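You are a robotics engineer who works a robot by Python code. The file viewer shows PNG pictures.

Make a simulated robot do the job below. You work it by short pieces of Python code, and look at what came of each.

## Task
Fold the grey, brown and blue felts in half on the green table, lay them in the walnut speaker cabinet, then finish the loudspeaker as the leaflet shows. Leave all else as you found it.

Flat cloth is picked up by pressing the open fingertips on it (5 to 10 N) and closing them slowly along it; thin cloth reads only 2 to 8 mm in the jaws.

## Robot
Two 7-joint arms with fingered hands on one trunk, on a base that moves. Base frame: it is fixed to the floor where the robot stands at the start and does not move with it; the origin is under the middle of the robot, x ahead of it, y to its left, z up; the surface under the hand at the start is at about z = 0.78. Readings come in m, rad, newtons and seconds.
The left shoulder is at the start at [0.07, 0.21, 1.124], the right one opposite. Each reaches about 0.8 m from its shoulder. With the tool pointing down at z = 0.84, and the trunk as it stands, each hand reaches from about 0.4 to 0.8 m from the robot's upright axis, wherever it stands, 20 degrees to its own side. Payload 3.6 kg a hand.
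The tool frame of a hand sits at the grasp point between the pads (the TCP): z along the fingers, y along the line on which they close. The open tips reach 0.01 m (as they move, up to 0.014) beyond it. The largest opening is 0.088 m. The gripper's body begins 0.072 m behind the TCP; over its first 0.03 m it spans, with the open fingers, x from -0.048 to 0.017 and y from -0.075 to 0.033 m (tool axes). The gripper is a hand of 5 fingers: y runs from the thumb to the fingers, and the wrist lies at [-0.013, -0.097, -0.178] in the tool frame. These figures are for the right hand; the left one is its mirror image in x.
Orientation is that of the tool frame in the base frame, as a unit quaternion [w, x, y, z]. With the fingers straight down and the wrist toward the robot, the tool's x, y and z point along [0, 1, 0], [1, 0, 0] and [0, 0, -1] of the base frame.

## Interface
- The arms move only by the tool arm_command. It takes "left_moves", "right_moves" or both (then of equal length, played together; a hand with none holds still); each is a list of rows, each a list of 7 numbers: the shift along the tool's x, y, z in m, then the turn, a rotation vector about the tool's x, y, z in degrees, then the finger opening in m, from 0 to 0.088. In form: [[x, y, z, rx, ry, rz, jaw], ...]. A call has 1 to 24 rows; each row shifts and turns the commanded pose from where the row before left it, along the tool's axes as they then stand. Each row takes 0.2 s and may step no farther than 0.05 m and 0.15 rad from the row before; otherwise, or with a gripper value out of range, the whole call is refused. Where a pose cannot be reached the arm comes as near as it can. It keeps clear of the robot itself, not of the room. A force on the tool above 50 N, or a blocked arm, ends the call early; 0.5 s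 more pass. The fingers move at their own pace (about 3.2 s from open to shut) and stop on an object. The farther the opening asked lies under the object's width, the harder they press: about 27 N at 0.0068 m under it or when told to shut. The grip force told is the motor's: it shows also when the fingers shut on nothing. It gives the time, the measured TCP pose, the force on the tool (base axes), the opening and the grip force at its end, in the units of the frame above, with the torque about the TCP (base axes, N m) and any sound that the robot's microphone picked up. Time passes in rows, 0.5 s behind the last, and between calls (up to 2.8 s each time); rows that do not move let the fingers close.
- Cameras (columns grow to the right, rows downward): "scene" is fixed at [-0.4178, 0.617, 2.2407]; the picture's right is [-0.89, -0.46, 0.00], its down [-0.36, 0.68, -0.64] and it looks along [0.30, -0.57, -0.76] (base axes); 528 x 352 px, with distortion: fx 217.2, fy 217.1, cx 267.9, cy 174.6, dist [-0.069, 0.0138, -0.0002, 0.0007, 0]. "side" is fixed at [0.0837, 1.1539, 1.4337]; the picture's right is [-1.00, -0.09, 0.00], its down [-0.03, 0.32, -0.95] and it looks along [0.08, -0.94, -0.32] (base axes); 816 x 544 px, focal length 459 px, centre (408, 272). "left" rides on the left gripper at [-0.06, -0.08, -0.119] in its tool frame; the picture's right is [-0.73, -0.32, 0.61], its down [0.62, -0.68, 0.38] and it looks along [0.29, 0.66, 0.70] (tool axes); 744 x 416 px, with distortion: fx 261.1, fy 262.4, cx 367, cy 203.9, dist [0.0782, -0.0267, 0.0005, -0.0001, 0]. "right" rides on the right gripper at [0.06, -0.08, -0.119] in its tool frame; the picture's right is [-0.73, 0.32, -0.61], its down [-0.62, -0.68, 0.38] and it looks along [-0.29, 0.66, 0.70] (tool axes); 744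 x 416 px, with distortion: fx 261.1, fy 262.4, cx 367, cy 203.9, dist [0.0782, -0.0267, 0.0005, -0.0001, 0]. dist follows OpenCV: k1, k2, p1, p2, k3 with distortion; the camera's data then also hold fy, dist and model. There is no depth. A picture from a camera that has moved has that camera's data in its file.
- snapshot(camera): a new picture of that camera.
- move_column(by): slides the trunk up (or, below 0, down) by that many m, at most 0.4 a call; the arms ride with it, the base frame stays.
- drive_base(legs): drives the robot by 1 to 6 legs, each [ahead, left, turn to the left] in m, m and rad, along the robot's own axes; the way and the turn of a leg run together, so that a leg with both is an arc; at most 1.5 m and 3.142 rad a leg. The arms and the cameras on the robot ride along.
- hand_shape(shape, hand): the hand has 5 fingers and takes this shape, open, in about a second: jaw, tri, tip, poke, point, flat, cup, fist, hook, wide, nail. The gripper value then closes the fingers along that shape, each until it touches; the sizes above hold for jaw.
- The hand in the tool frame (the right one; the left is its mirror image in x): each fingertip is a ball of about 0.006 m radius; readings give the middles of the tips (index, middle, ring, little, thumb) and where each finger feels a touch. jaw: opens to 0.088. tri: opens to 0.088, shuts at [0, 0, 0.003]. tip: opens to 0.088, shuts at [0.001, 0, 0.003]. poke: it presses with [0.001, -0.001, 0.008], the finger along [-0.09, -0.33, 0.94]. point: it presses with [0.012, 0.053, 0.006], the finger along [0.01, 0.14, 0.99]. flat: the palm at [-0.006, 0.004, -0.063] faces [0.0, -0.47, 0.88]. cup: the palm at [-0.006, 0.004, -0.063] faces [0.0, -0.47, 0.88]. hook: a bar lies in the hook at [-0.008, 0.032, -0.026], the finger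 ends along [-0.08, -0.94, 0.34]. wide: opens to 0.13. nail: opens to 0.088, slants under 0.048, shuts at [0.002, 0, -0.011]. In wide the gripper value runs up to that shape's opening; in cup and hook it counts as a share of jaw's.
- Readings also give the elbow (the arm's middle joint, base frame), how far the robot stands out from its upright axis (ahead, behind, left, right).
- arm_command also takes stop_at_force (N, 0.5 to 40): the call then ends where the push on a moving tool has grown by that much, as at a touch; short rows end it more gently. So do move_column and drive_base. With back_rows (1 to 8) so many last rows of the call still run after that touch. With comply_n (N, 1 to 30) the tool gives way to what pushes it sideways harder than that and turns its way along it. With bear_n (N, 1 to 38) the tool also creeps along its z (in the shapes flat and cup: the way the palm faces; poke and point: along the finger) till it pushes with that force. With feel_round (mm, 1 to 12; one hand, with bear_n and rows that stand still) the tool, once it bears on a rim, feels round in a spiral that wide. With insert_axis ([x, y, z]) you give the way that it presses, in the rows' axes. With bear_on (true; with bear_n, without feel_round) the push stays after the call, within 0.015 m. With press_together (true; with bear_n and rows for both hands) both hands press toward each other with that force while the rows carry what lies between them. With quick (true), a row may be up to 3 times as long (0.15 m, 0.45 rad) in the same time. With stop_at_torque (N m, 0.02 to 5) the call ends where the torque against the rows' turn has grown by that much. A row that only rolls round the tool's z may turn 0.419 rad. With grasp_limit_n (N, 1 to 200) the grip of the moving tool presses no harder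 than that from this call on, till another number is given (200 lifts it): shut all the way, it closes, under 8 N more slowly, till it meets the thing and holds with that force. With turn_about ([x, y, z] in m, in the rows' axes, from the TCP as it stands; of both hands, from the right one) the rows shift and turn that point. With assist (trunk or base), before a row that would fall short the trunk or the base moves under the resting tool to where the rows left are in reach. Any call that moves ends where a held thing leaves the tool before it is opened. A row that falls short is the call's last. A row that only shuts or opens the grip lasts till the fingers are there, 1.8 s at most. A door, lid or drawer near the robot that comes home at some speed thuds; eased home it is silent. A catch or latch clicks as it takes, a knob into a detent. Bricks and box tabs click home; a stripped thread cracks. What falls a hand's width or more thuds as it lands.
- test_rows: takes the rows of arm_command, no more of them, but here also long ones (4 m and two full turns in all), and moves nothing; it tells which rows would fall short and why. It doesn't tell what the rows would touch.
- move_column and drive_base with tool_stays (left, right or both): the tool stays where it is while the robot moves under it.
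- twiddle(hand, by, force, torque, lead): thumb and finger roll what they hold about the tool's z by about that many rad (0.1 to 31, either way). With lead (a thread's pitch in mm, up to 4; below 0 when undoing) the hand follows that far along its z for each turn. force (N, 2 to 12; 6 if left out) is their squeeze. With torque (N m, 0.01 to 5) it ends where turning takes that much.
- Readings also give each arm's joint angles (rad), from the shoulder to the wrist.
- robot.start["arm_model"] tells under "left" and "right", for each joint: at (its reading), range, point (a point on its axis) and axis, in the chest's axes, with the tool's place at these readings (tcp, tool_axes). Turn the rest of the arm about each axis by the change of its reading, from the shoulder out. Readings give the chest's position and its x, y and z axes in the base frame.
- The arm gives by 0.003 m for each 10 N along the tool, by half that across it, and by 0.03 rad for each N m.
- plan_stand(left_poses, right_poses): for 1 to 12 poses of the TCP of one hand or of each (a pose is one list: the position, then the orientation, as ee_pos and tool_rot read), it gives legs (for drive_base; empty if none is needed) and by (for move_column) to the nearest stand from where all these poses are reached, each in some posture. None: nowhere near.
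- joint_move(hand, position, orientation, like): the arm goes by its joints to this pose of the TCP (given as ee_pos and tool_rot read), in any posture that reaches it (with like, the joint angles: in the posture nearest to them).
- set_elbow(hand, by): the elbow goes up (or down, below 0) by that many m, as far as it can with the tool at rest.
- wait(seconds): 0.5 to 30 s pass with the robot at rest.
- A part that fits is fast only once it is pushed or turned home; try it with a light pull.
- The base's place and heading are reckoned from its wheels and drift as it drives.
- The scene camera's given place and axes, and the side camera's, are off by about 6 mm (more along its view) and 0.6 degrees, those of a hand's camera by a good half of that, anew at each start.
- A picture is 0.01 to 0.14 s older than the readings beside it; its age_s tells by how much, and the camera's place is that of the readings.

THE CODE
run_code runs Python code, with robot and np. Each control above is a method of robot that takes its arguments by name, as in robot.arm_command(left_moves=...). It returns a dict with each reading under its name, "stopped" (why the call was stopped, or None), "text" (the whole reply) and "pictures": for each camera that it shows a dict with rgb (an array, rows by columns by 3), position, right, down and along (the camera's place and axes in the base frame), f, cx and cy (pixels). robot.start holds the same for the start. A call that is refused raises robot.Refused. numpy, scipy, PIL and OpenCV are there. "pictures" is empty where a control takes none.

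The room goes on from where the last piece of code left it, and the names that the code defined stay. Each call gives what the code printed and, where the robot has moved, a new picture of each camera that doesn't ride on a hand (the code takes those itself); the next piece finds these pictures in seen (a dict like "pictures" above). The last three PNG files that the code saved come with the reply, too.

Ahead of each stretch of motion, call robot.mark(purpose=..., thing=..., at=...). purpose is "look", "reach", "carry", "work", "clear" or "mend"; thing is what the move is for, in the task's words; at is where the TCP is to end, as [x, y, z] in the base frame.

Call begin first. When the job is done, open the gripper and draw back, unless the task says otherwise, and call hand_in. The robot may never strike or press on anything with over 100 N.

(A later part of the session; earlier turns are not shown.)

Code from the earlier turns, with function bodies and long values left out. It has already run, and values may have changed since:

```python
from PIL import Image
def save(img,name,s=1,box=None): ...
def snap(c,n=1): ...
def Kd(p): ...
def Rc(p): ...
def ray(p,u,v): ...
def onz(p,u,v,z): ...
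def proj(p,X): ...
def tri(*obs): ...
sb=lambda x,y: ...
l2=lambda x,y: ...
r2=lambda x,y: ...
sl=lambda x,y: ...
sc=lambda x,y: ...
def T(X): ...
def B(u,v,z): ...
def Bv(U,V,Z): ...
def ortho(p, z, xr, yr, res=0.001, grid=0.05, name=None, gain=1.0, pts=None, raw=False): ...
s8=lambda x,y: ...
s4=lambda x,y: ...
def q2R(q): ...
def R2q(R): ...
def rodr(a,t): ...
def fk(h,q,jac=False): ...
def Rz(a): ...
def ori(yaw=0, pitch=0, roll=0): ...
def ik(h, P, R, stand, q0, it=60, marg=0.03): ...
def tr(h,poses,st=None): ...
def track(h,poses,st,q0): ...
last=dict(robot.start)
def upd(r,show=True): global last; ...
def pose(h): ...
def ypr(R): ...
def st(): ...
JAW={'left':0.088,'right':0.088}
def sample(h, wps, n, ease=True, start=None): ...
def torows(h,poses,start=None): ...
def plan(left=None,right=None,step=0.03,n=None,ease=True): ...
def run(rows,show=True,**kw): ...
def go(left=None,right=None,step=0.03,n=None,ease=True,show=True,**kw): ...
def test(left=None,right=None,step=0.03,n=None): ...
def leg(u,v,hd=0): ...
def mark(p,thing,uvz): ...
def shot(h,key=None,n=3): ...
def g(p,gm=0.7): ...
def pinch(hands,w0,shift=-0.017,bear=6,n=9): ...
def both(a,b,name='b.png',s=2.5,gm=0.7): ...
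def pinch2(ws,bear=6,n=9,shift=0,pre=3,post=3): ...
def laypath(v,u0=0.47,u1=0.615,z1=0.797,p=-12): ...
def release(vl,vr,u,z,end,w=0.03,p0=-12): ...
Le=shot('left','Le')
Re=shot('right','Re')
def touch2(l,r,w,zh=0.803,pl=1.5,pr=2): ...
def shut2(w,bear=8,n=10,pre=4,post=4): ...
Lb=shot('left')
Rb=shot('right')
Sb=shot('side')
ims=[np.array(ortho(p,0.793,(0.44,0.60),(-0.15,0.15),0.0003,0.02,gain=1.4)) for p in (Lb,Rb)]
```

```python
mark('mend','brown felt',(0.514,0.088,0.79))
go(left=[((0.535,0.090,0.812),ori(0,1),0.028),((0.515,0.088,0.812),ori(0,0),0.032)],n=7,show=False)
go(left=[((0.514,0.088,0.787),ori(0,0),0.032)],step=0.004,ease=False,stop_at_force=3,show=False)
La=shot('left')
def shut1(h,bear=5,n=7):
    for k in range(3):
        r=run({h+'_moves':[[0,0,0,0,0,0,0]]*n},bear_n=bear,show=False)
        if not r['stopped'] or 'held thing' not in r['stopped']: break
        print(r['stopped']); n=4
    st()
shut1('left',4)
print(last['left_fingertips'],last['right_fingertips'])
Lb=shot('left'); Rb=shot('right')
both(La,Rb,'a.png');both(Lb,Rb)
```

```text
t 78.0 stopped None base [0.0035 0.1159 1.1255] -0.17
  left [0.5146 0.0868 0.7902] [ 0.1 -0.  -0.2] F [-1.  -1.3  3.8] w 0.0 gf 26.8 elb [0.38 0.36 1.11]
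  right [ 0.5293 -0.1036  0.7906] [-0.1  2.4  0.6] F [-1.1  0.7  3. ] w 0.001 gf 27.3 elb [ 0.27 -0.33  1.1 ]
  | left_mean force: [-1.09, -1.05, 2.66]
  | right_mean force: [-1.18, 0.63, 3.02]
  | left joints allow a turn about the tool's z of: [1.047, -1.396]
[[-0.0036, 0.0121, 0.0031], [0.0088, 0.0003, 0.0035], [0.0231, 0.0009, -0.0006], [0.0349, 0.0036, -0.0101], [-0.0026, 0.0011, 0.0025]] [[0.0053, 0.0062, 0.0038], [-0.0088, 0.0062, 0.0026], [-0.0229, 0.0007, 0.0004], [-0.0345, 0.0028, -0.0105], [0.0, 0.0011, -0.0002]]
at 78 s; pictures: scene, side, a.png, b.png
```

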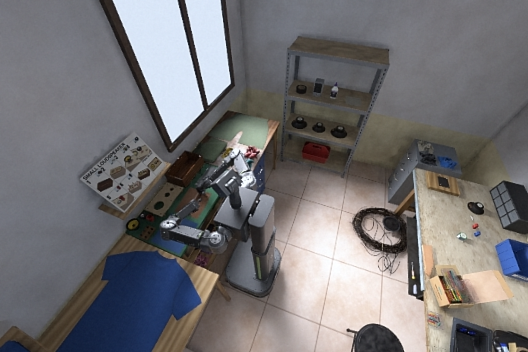

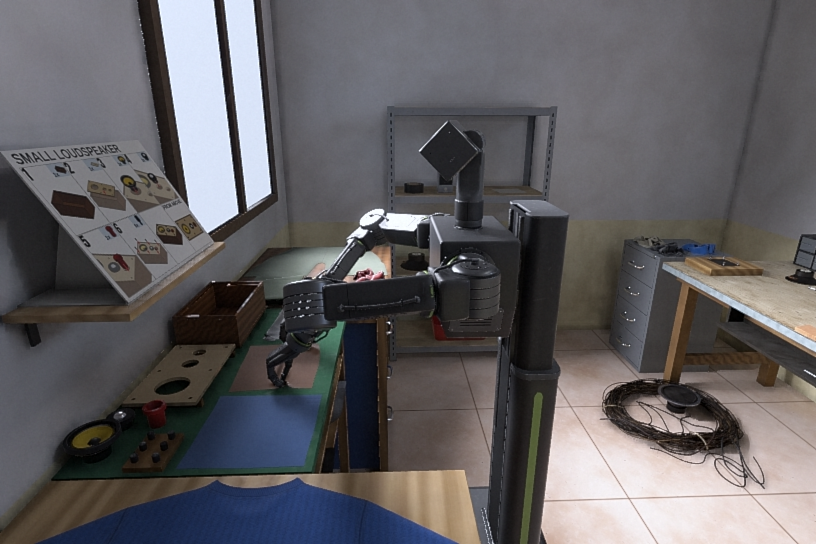

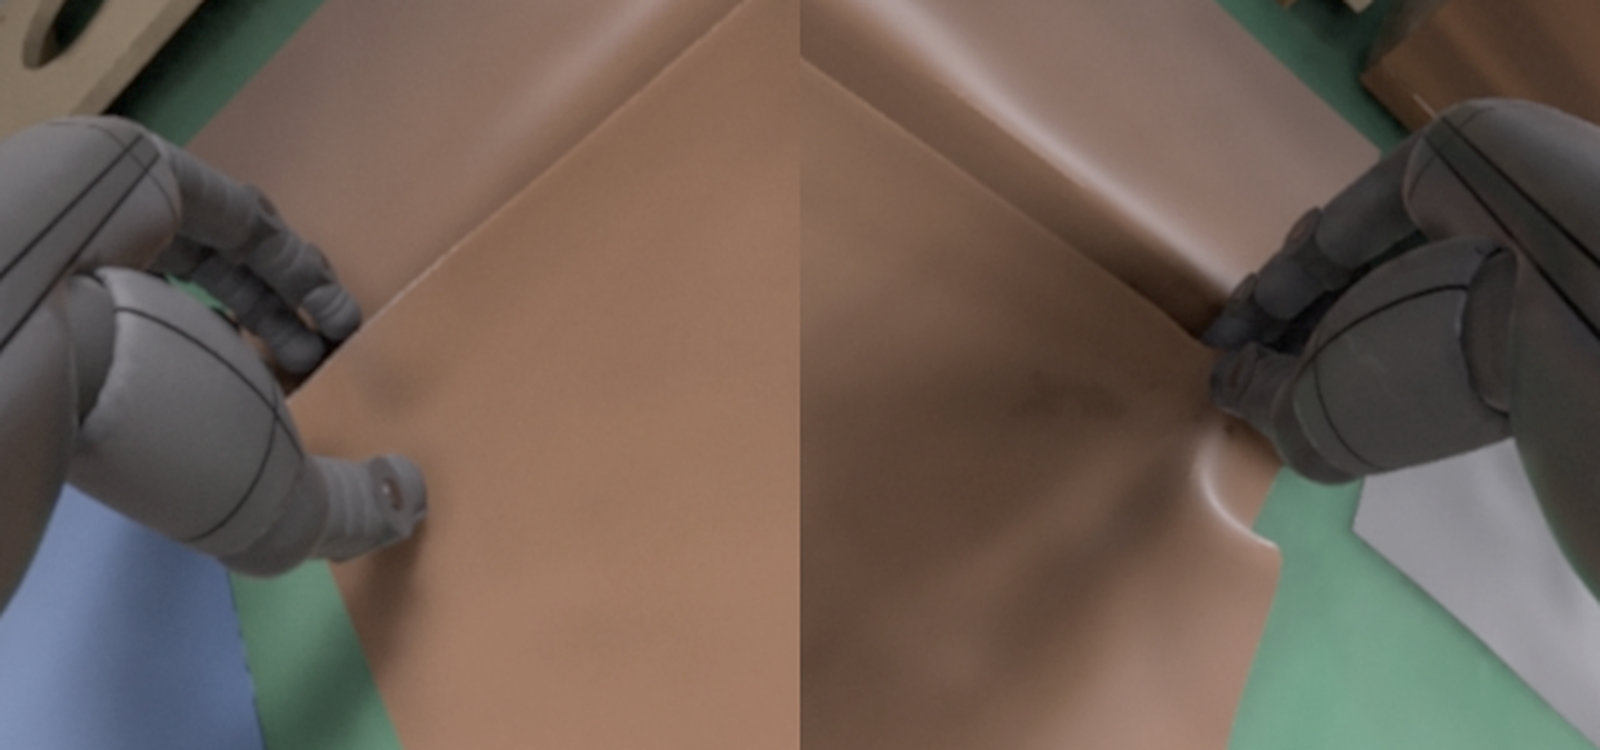

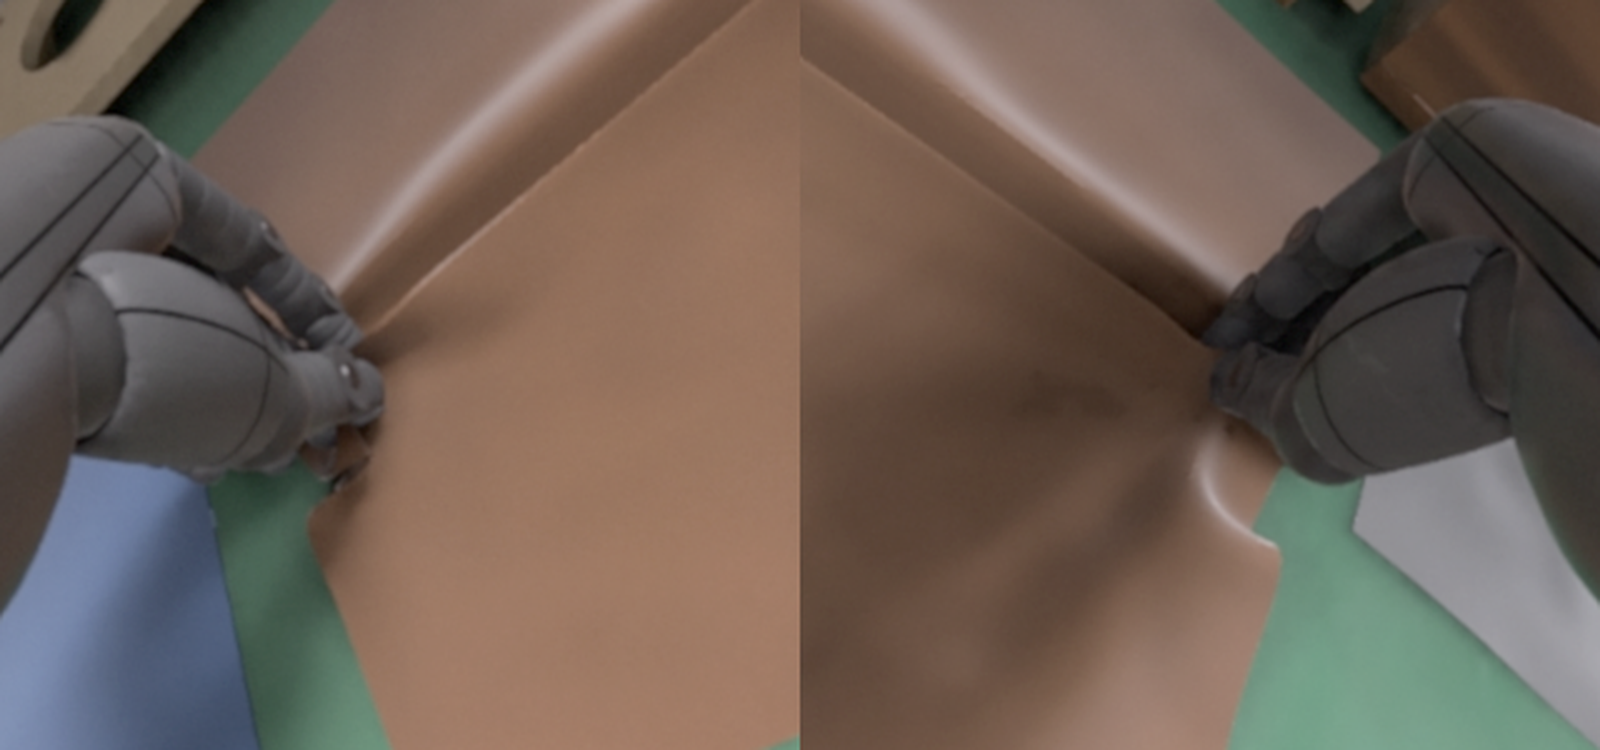

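```python
mark('work','brown felt',(0.46,-0.103,0.945))
go(left=[((0.515,0.086,0.84),ori(0,0),0),((0.46,0.086,0.945),ori(0,0),0)],right=[((0.522,-0.102,0.84),ori(0,1),0),((0.46,-0.102,0.945),ori(0,0),0)],step=0.015)
Lb=shot('left'); Rb=shot('right'); Sb=shot('side')
save(np.vstack([g(Lb),g(Rb)]),'a.png',1.3)
save(g(Sb),'b.png',8,(220,270,370,410))
```

```text
t 81.1 stopped None base [0.0035 0.1159 1.1247] -0.17
  left [0.4604 0.0862 0.9432] [ 0.1 -0.1 -0.2] F [ 0.4 -0.3 -0.3] w 0.0 gf 27.4 elb [0.35 0.36 1.25]
  right [ 0.4599 -0.1023  0.9441] [ 0.  -0.  -0.2] F [0.5 0.  0.1] w 0.001 gf 26.8 elb [ 0.22 -0.37  1.16]
  | left joints allow a turn about the tool's z of: [1.047, -1.222]
  | right joints allow a turn about the tool's z of: [1.571, -2.443]
at 82 s; pictures: scene, side, a.png, b.png
```

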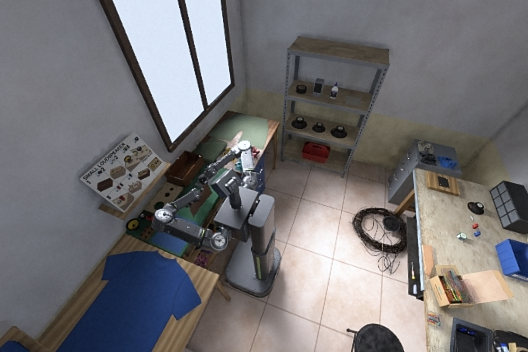

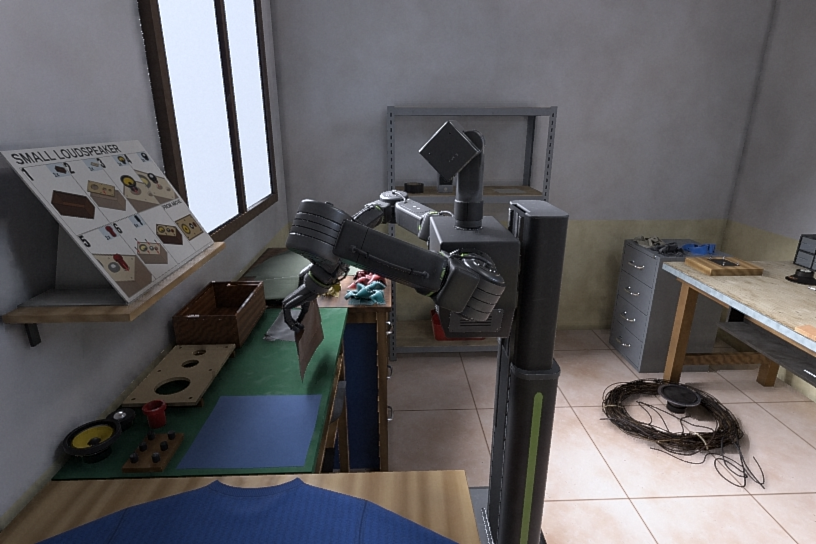

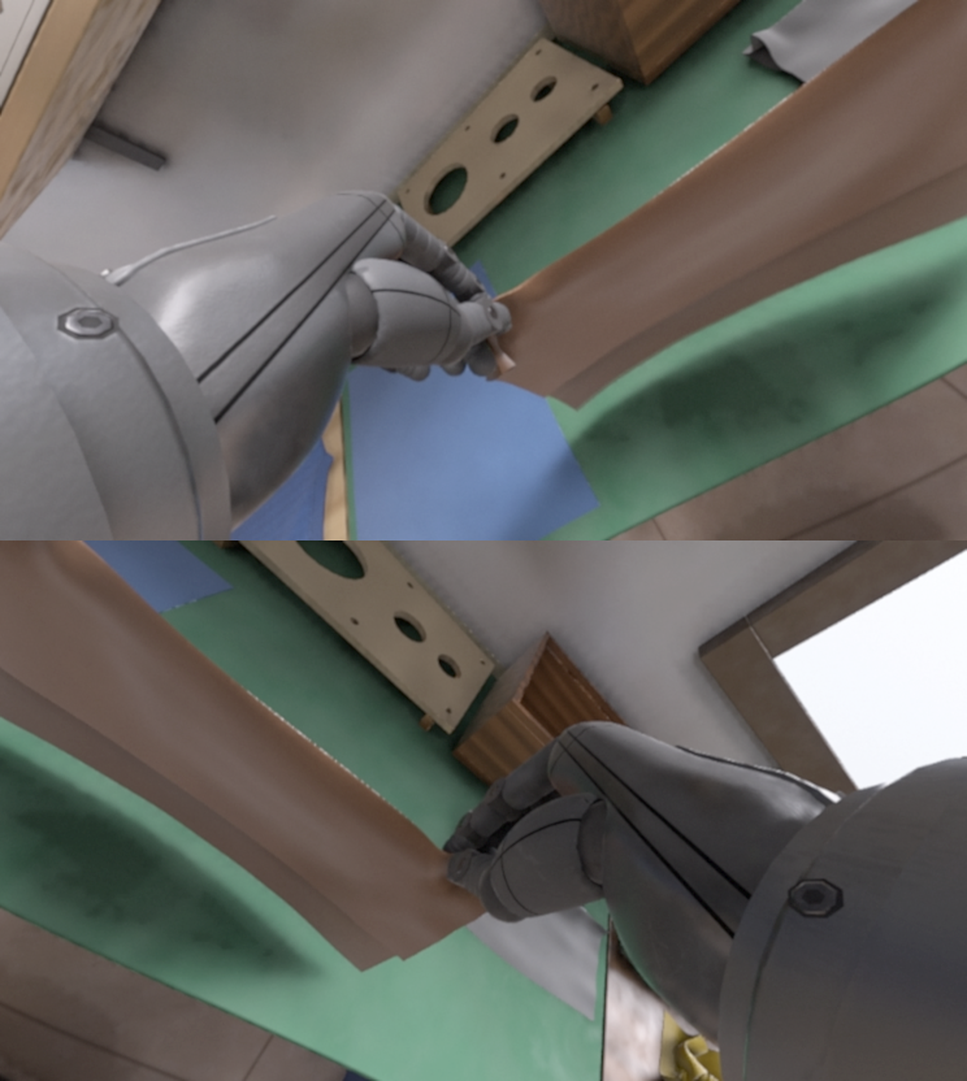

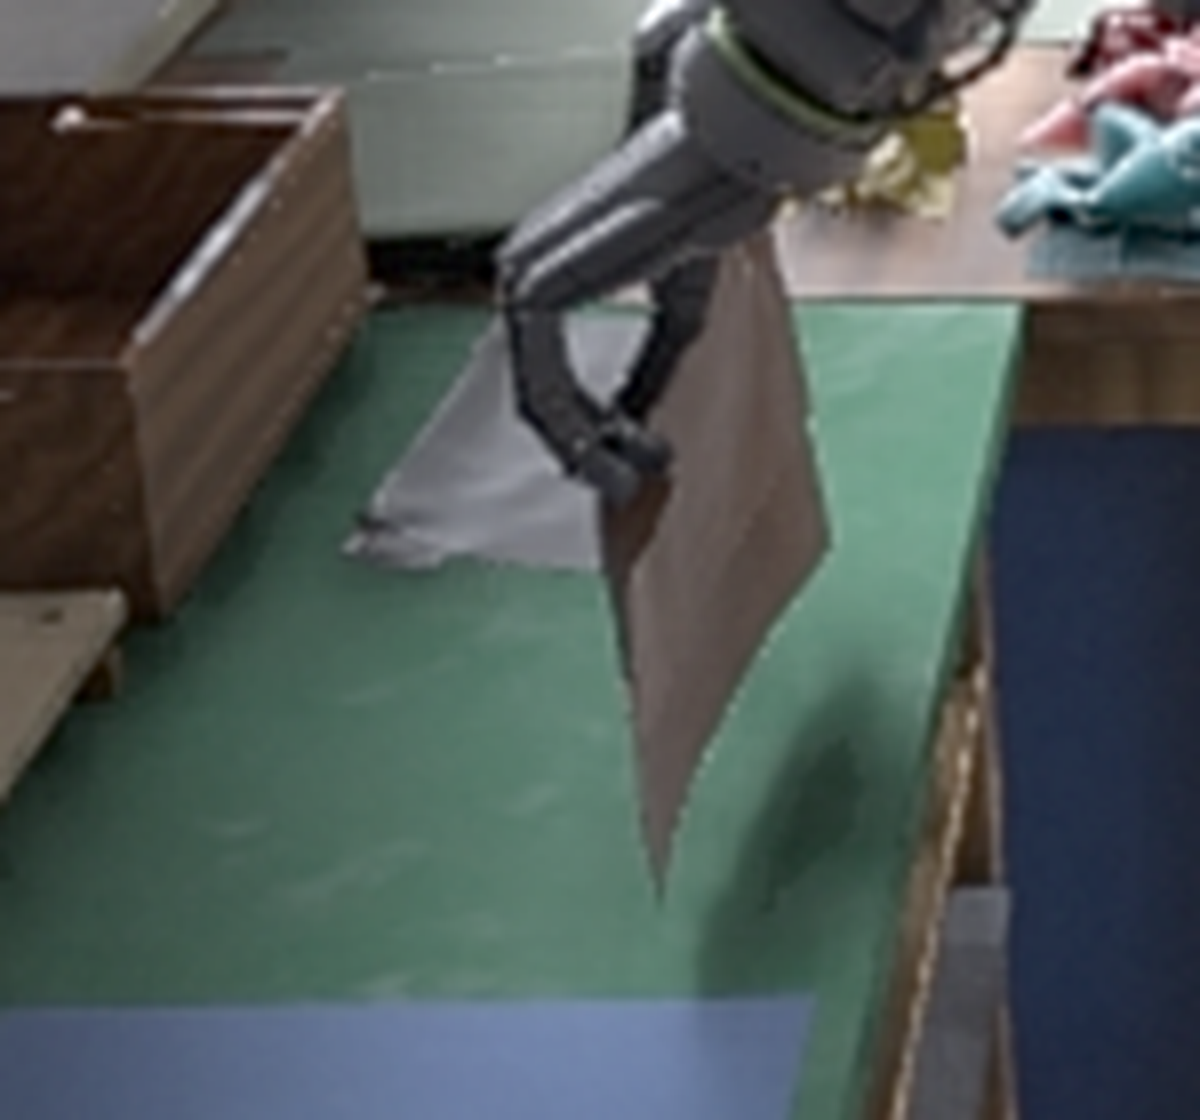

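```python
mark('work','brown felt',(0.625,-0.102,0.797))
def laypath(v,u0=0.46,u1=0.625,z1=0.797,p=-12,zt=0.912):
    d=u1-u0
    return [((u0+0.18*d,v,zt),ori(0,0),0),((u0+0.5*d,v,0.85),ori(0,p*.4),0),((u0+0.85*d,v,z1+0.009),ori(0,p*.9),0),((u1,v,z1),ori(0,p),0)]
go(left=laypath(0.087),right=laypath(-0.102),step=0.013,show=False)
mark('clear','brown felt',(0.55,-0.10,0.84))
def release(vl,vr,u,z,end,w=0.03,p0=-12,wend=0.04,n=8):
    rows={}
    for h,v in (('left',vl),('right',vr)):
        ps=[(B(u,v,z+0.001*i),ori(0,p0*(1-i/6)),w) for i in range(1,5)]
        JAW[h]=w
        ps+=sample(h,[((u-0.005,v,z+0.03),ori(0,0),w),(end[h],ori(0,0),wend)],n,start=(ps[-1][0],ps[-1][1]))
        rows[h+'_moves']=torows(h,ps)
    return run(rows)
release(0.087,-0.102,0.625,0.797,dict(left=(0.545,0.085,0.845),right=(0.545,-0.10,0.845)),wend=0.02)
Lc=shot('left'); Rc_=shot('right'); Sb=shot('side')
ims=[np.array(ortho(p,0.784,(0.42,0.68),(-0.16,0.16),0.0004,0.02,gain=1.4)) for p in (Lc,Rc_)]
Image.fromarray(np.hstack(ims)).save('c.png')
save(np.vstack([g(Lc),g(Rc_)]),'a.png',1.3)
ortho(Sb,0.784,(0.42,0.68),(-0.16,0.16),0.0004,0.02,gain=1.4,name='b.png')
```

```text
t 89.9 stopped None base [0.0035 0.1159 1.1254] -0.17
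  left [0.5445 0.0856 0.8457] [0.1 0.1 0.2] F [ 0.   0.  -0.2] w 0.0198 gf 0.1 elb [0.38 0.35 1.15]
  right [ 0.5452 -0.0999  0.8456] [-0.3 -0.2 -0.1] F [0.7 0.  0.4] w 0.0198 gf 0.1 elb [ 0.28 -0.32  1.13]
  | left joints allow a turn about the tool's z of: [0.873, -1.222]
  | right joints allow a turn about the tool's z of: [1.745, -0.524]
at 90 s; pictures: scene, side, c.png, a.png, b.png
```

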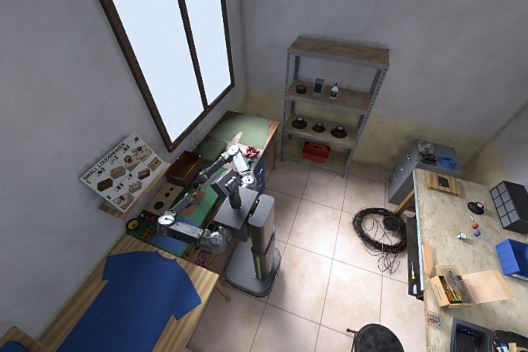

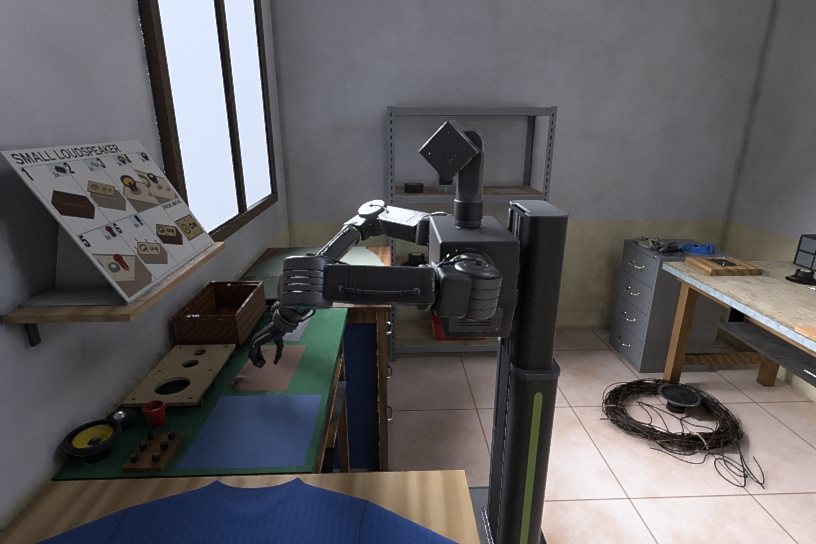

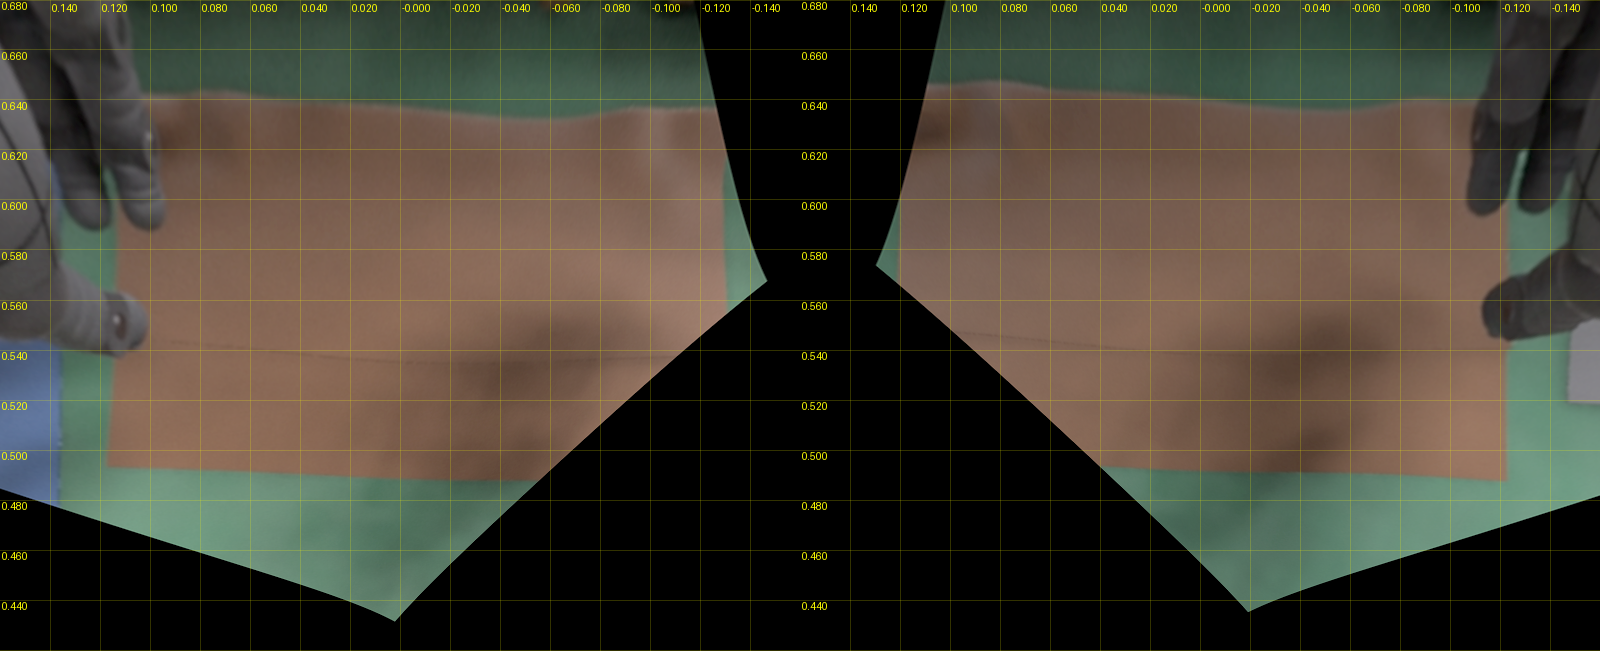

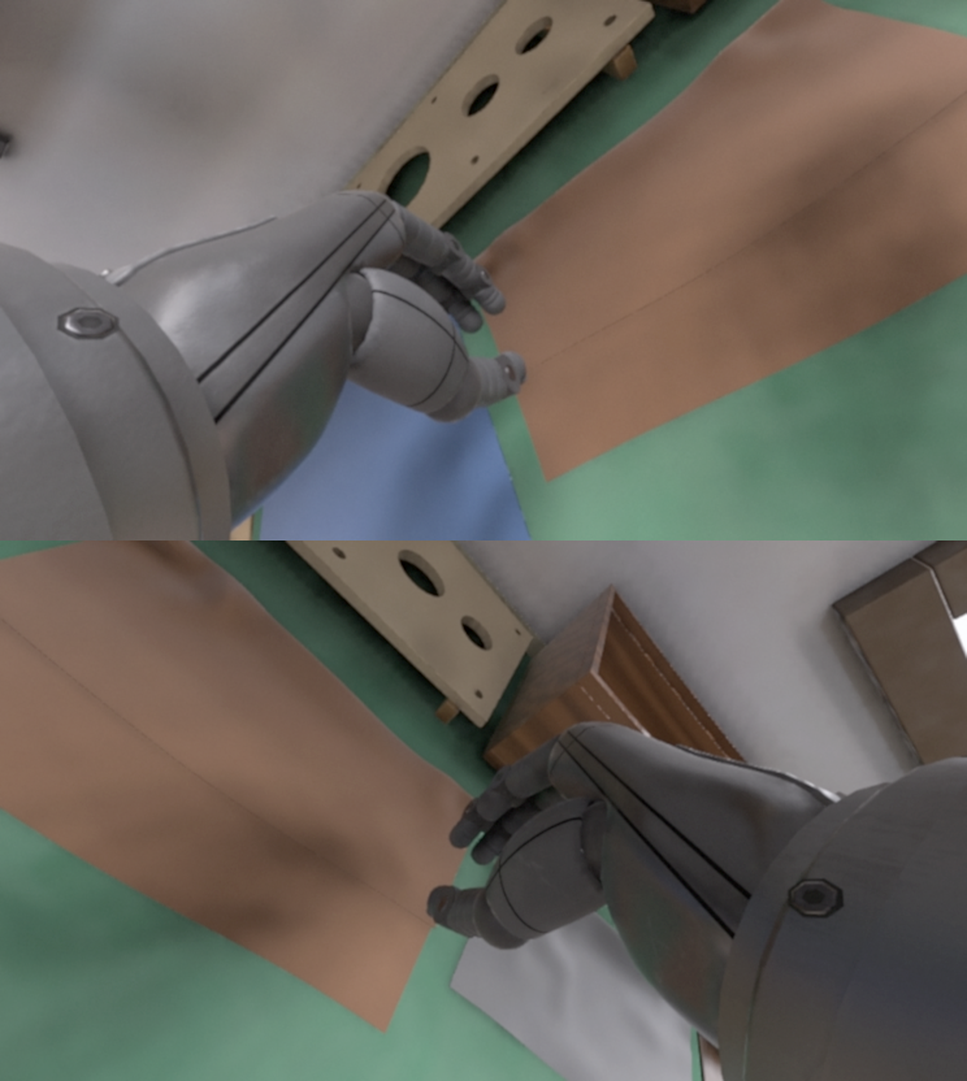

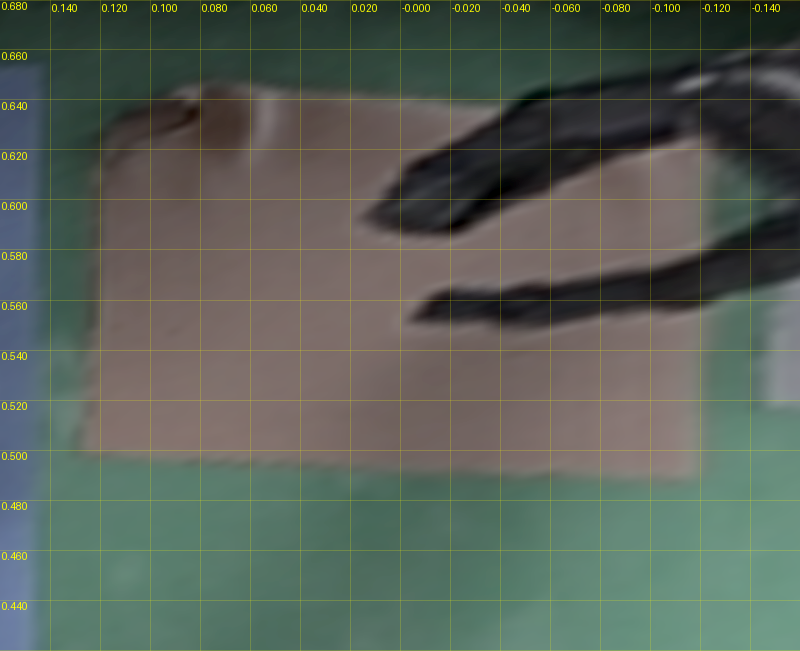

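```python
mark('work','brown felt',(0.515,-0.082,0.792))
def stroke(l,r,d,w=0.014,bear=3):
    W={h:p for h,p in (('left',l),('right',r)) if p is not None}
    go(**{h:[((p[0],p[1],0.804),ori(0,1),w)] for h,p in W.items()},step=0.015,show=False)
    go(**{h:[((p[0],p[1],0.788),ori(0,1),w)] for h,p in W.items()},step=0.003,ease=False,stop_at_force=3,show=False)
    n=int(np.ceil(max(abs(x) for x in d.values())/0.005))
    run({h+'_moves':[[0,0,0,0,0,0,w]]*2+[[0,d[h]/n,0,0,0,0,w]]*n for h in W},bear_n=bear)
stroke((0.569,0.077),(0.564,-0.082),dict(left=-0.050,right=-0.050))
Lc=shot('left'); Rc_=shot('right'); Sb=shot('side')
ims=[np.array(ortho(p,0.784,(0.42,0.68),(-0.16,0.16),0.0004,0.02,gain=1.4)) for p in (Lc,Rc_)]
Image.fromarray(np.hstack(ims)).save('c.png')
save(np.vstack([g(Lc),g(Rc_)]),'a.png',1.3)
```

```text
t 96.3 stopped None base [0.0034 0.1159 1.1252] -0.17
  left [0.5194 0.0764 0.7902] [ 0.2  1.1 -0.2] F [-0.1  0.4  1.7] w 0.0094 gf 0.2 elb [0.38 0.34 1.12]
  right [ 0.5139 -0.0819  0.7911] [ 0.1  1.  -0.1] F [0.2 0.6 0.3] w 0.015 gf 10.9 elb [ 0.28 -0.32  1.1 ]
  | left joints allow a turn about the tool's z of: [1.047, -1.222]
  | right joints allow a turn about the tool's z of: [2.094, -0.698]
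at 97 s; pictures: scene, side, c.png, a.png
```

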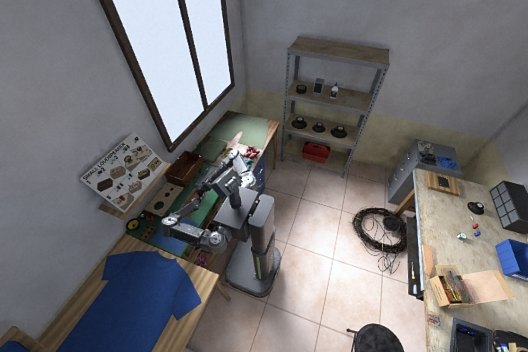

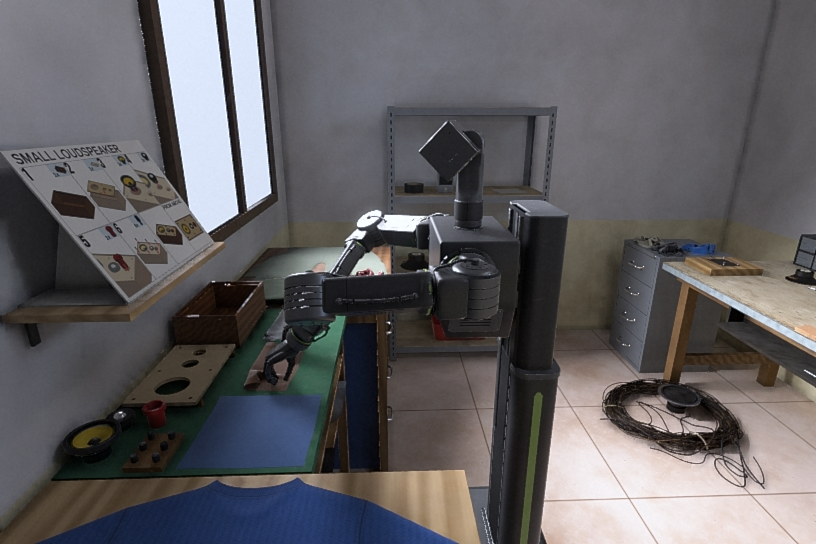

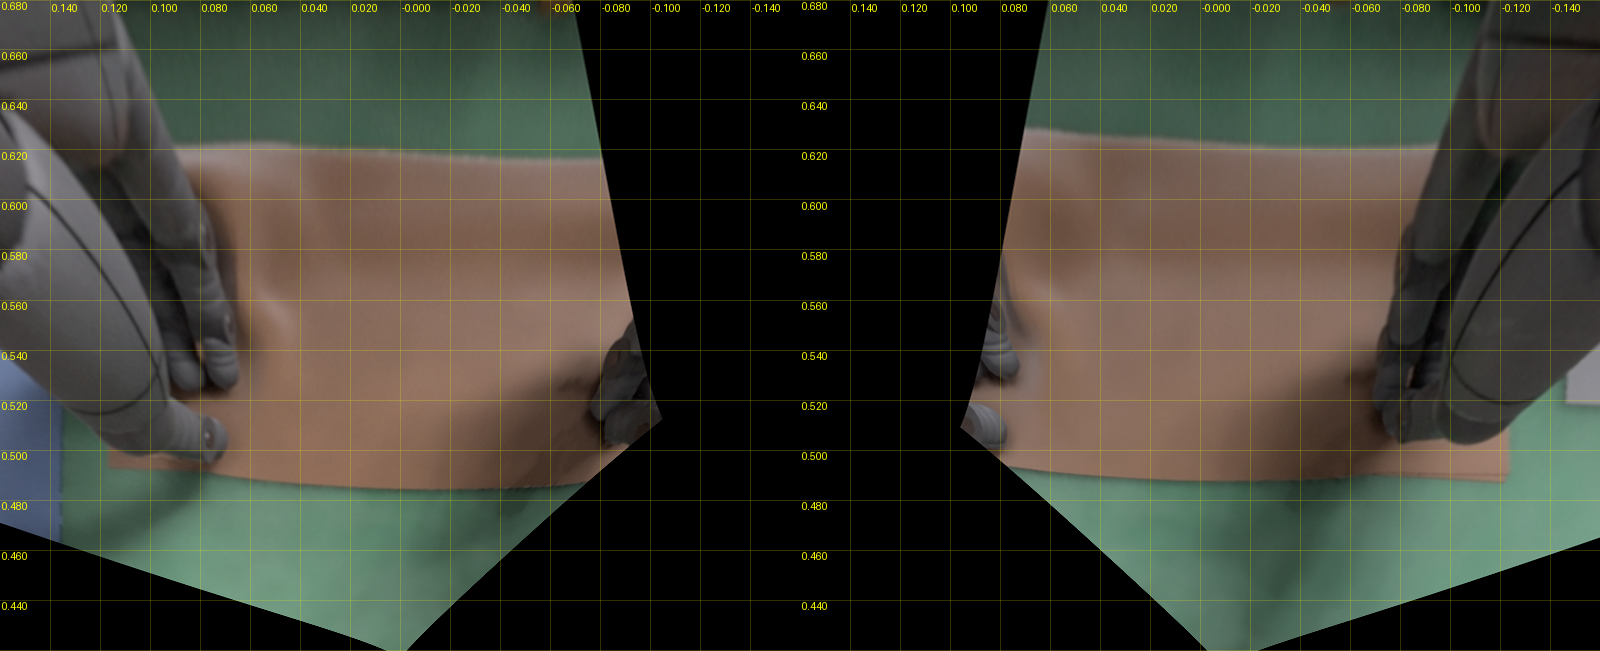

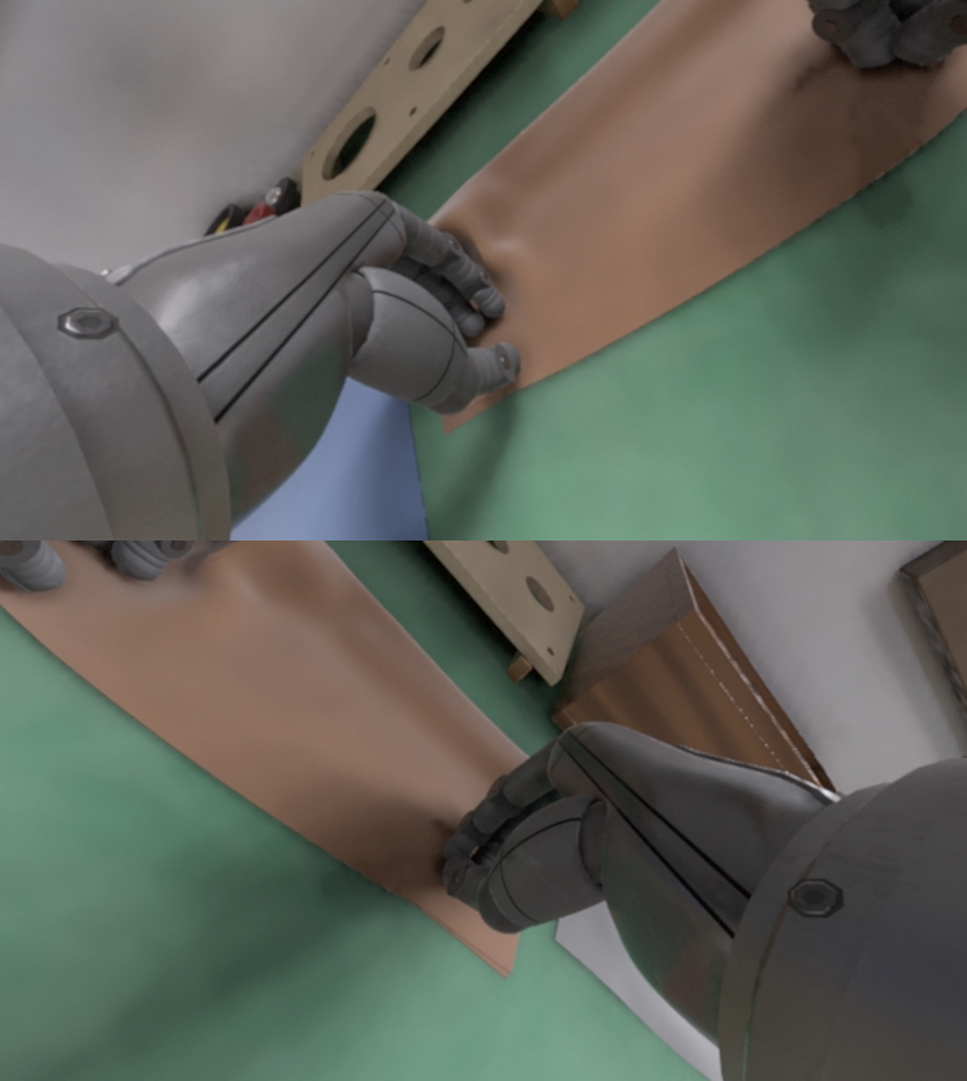

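```python
mark('clear','brown felt',(0.52,0.02,0.89))
def liftoff(wp,w=0.03,step=0.025,hold=3):
    rows={}
    for h,wps in wp.items():
        P_,R_=pose(h)
        ps=[(P_+np.array([0,0,0.0012*i]),R_,w) for i in range(1,hold+1)]
        JAW[h]=w; rows[h]=ps
    n=max(2,int(np.ceil(max(sample(h,wps,None) for h,wps in wp.items())/step)))
    out={}
    for h,wps in wp.items():
        ps=rows[h]+sample(h,wps,n,start=rows[h][-1][:2]); out[h+'_moves']=torows(h,ps)
    return run(out)
liftoff(dict(left=[((0.52,0.08,0.83),ori(0,1),0.035),((0.525,0.22,0.89),ori(0,0),0.055)],right=[((0.515,-0.08,0.83),ori(0,1),0.035),((0.525,0.03,0.89),ori(0,0),0.055)]))
Lf=shot('left','Lf'); Rf=shot('right','Rf'); Sb=shot('side')
ortho(Sb,0.784,(0.36,0.70),(-0.45,0.45),0.0006,0.02,gain=1.4,name='b.png')
mark('reach','blue felt',(0.527,0.165,0.79))
go(left=[((0.527,0.345,0.875),ori(0,0),0.056)],right=[((0.527,0.155,0.875),ori(0,0),0.056)],step=0.03)
Lg=shot('left','Lg'); Rg=shot('right','Rg')
ims=[np.array(ortho(p,0.782,(0.40,0.70),(0.10,0.42),0.0004,0.02,gain=1.4)) for p in (Lg,Rg)]
Image.fromarray(np.hstack(ims)).save('c.png')
save(np.vstack([g(Lg),g(Rg)]),'a.png',1.8)
```

```text
t 100.3 stopped None base [0.0035 0.1159 1.1213] -0.17
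  left [0.5259 0.2201 0.8897] [-0.2  0.4  0.1] F [-0.3 -0.2 -0.2] w 0.0538 gf 0.0 elb [0.33 0.48 1.19]
  right [0.5255 0.0299 0.889 ] [ 0.1  0.2 -0. ] F [0.  0.4 0.6] w 0.0534 gf 0.0 elb [ 0.34 -0.25  1.14]
  | left joints allow a turn about the tool's z of: [0.698, -1.571]
  | right joints allow a turn about the tool's z of: [1.571, -2.443]
t 101.8 stopped None base [0.0035 0.1159 1.1255] -0.17
  left [0.5267 0.3458 0.8744] [-0.3 -0.1 -0.1] F [ 0.2 -0.6 -0.5] w 0.0538 gf 0.1 elb [0.26 0.57 1.16]
  right [0.5274 0.1555 0.8749] [ 0.   0.1 -0.1] F [0.2 0.2 0.2] w 0.0534 gf 0.1 elb [ 0.38 -0.13  1.15]
  | left joints allow a turn about the tool's z of: [0.524, -1.745]
  | right joints allow a turn about the tool's z of: [1.222, -1.047]
at 102 s; pictures: scene, side, b.png, c.png, a.png
```

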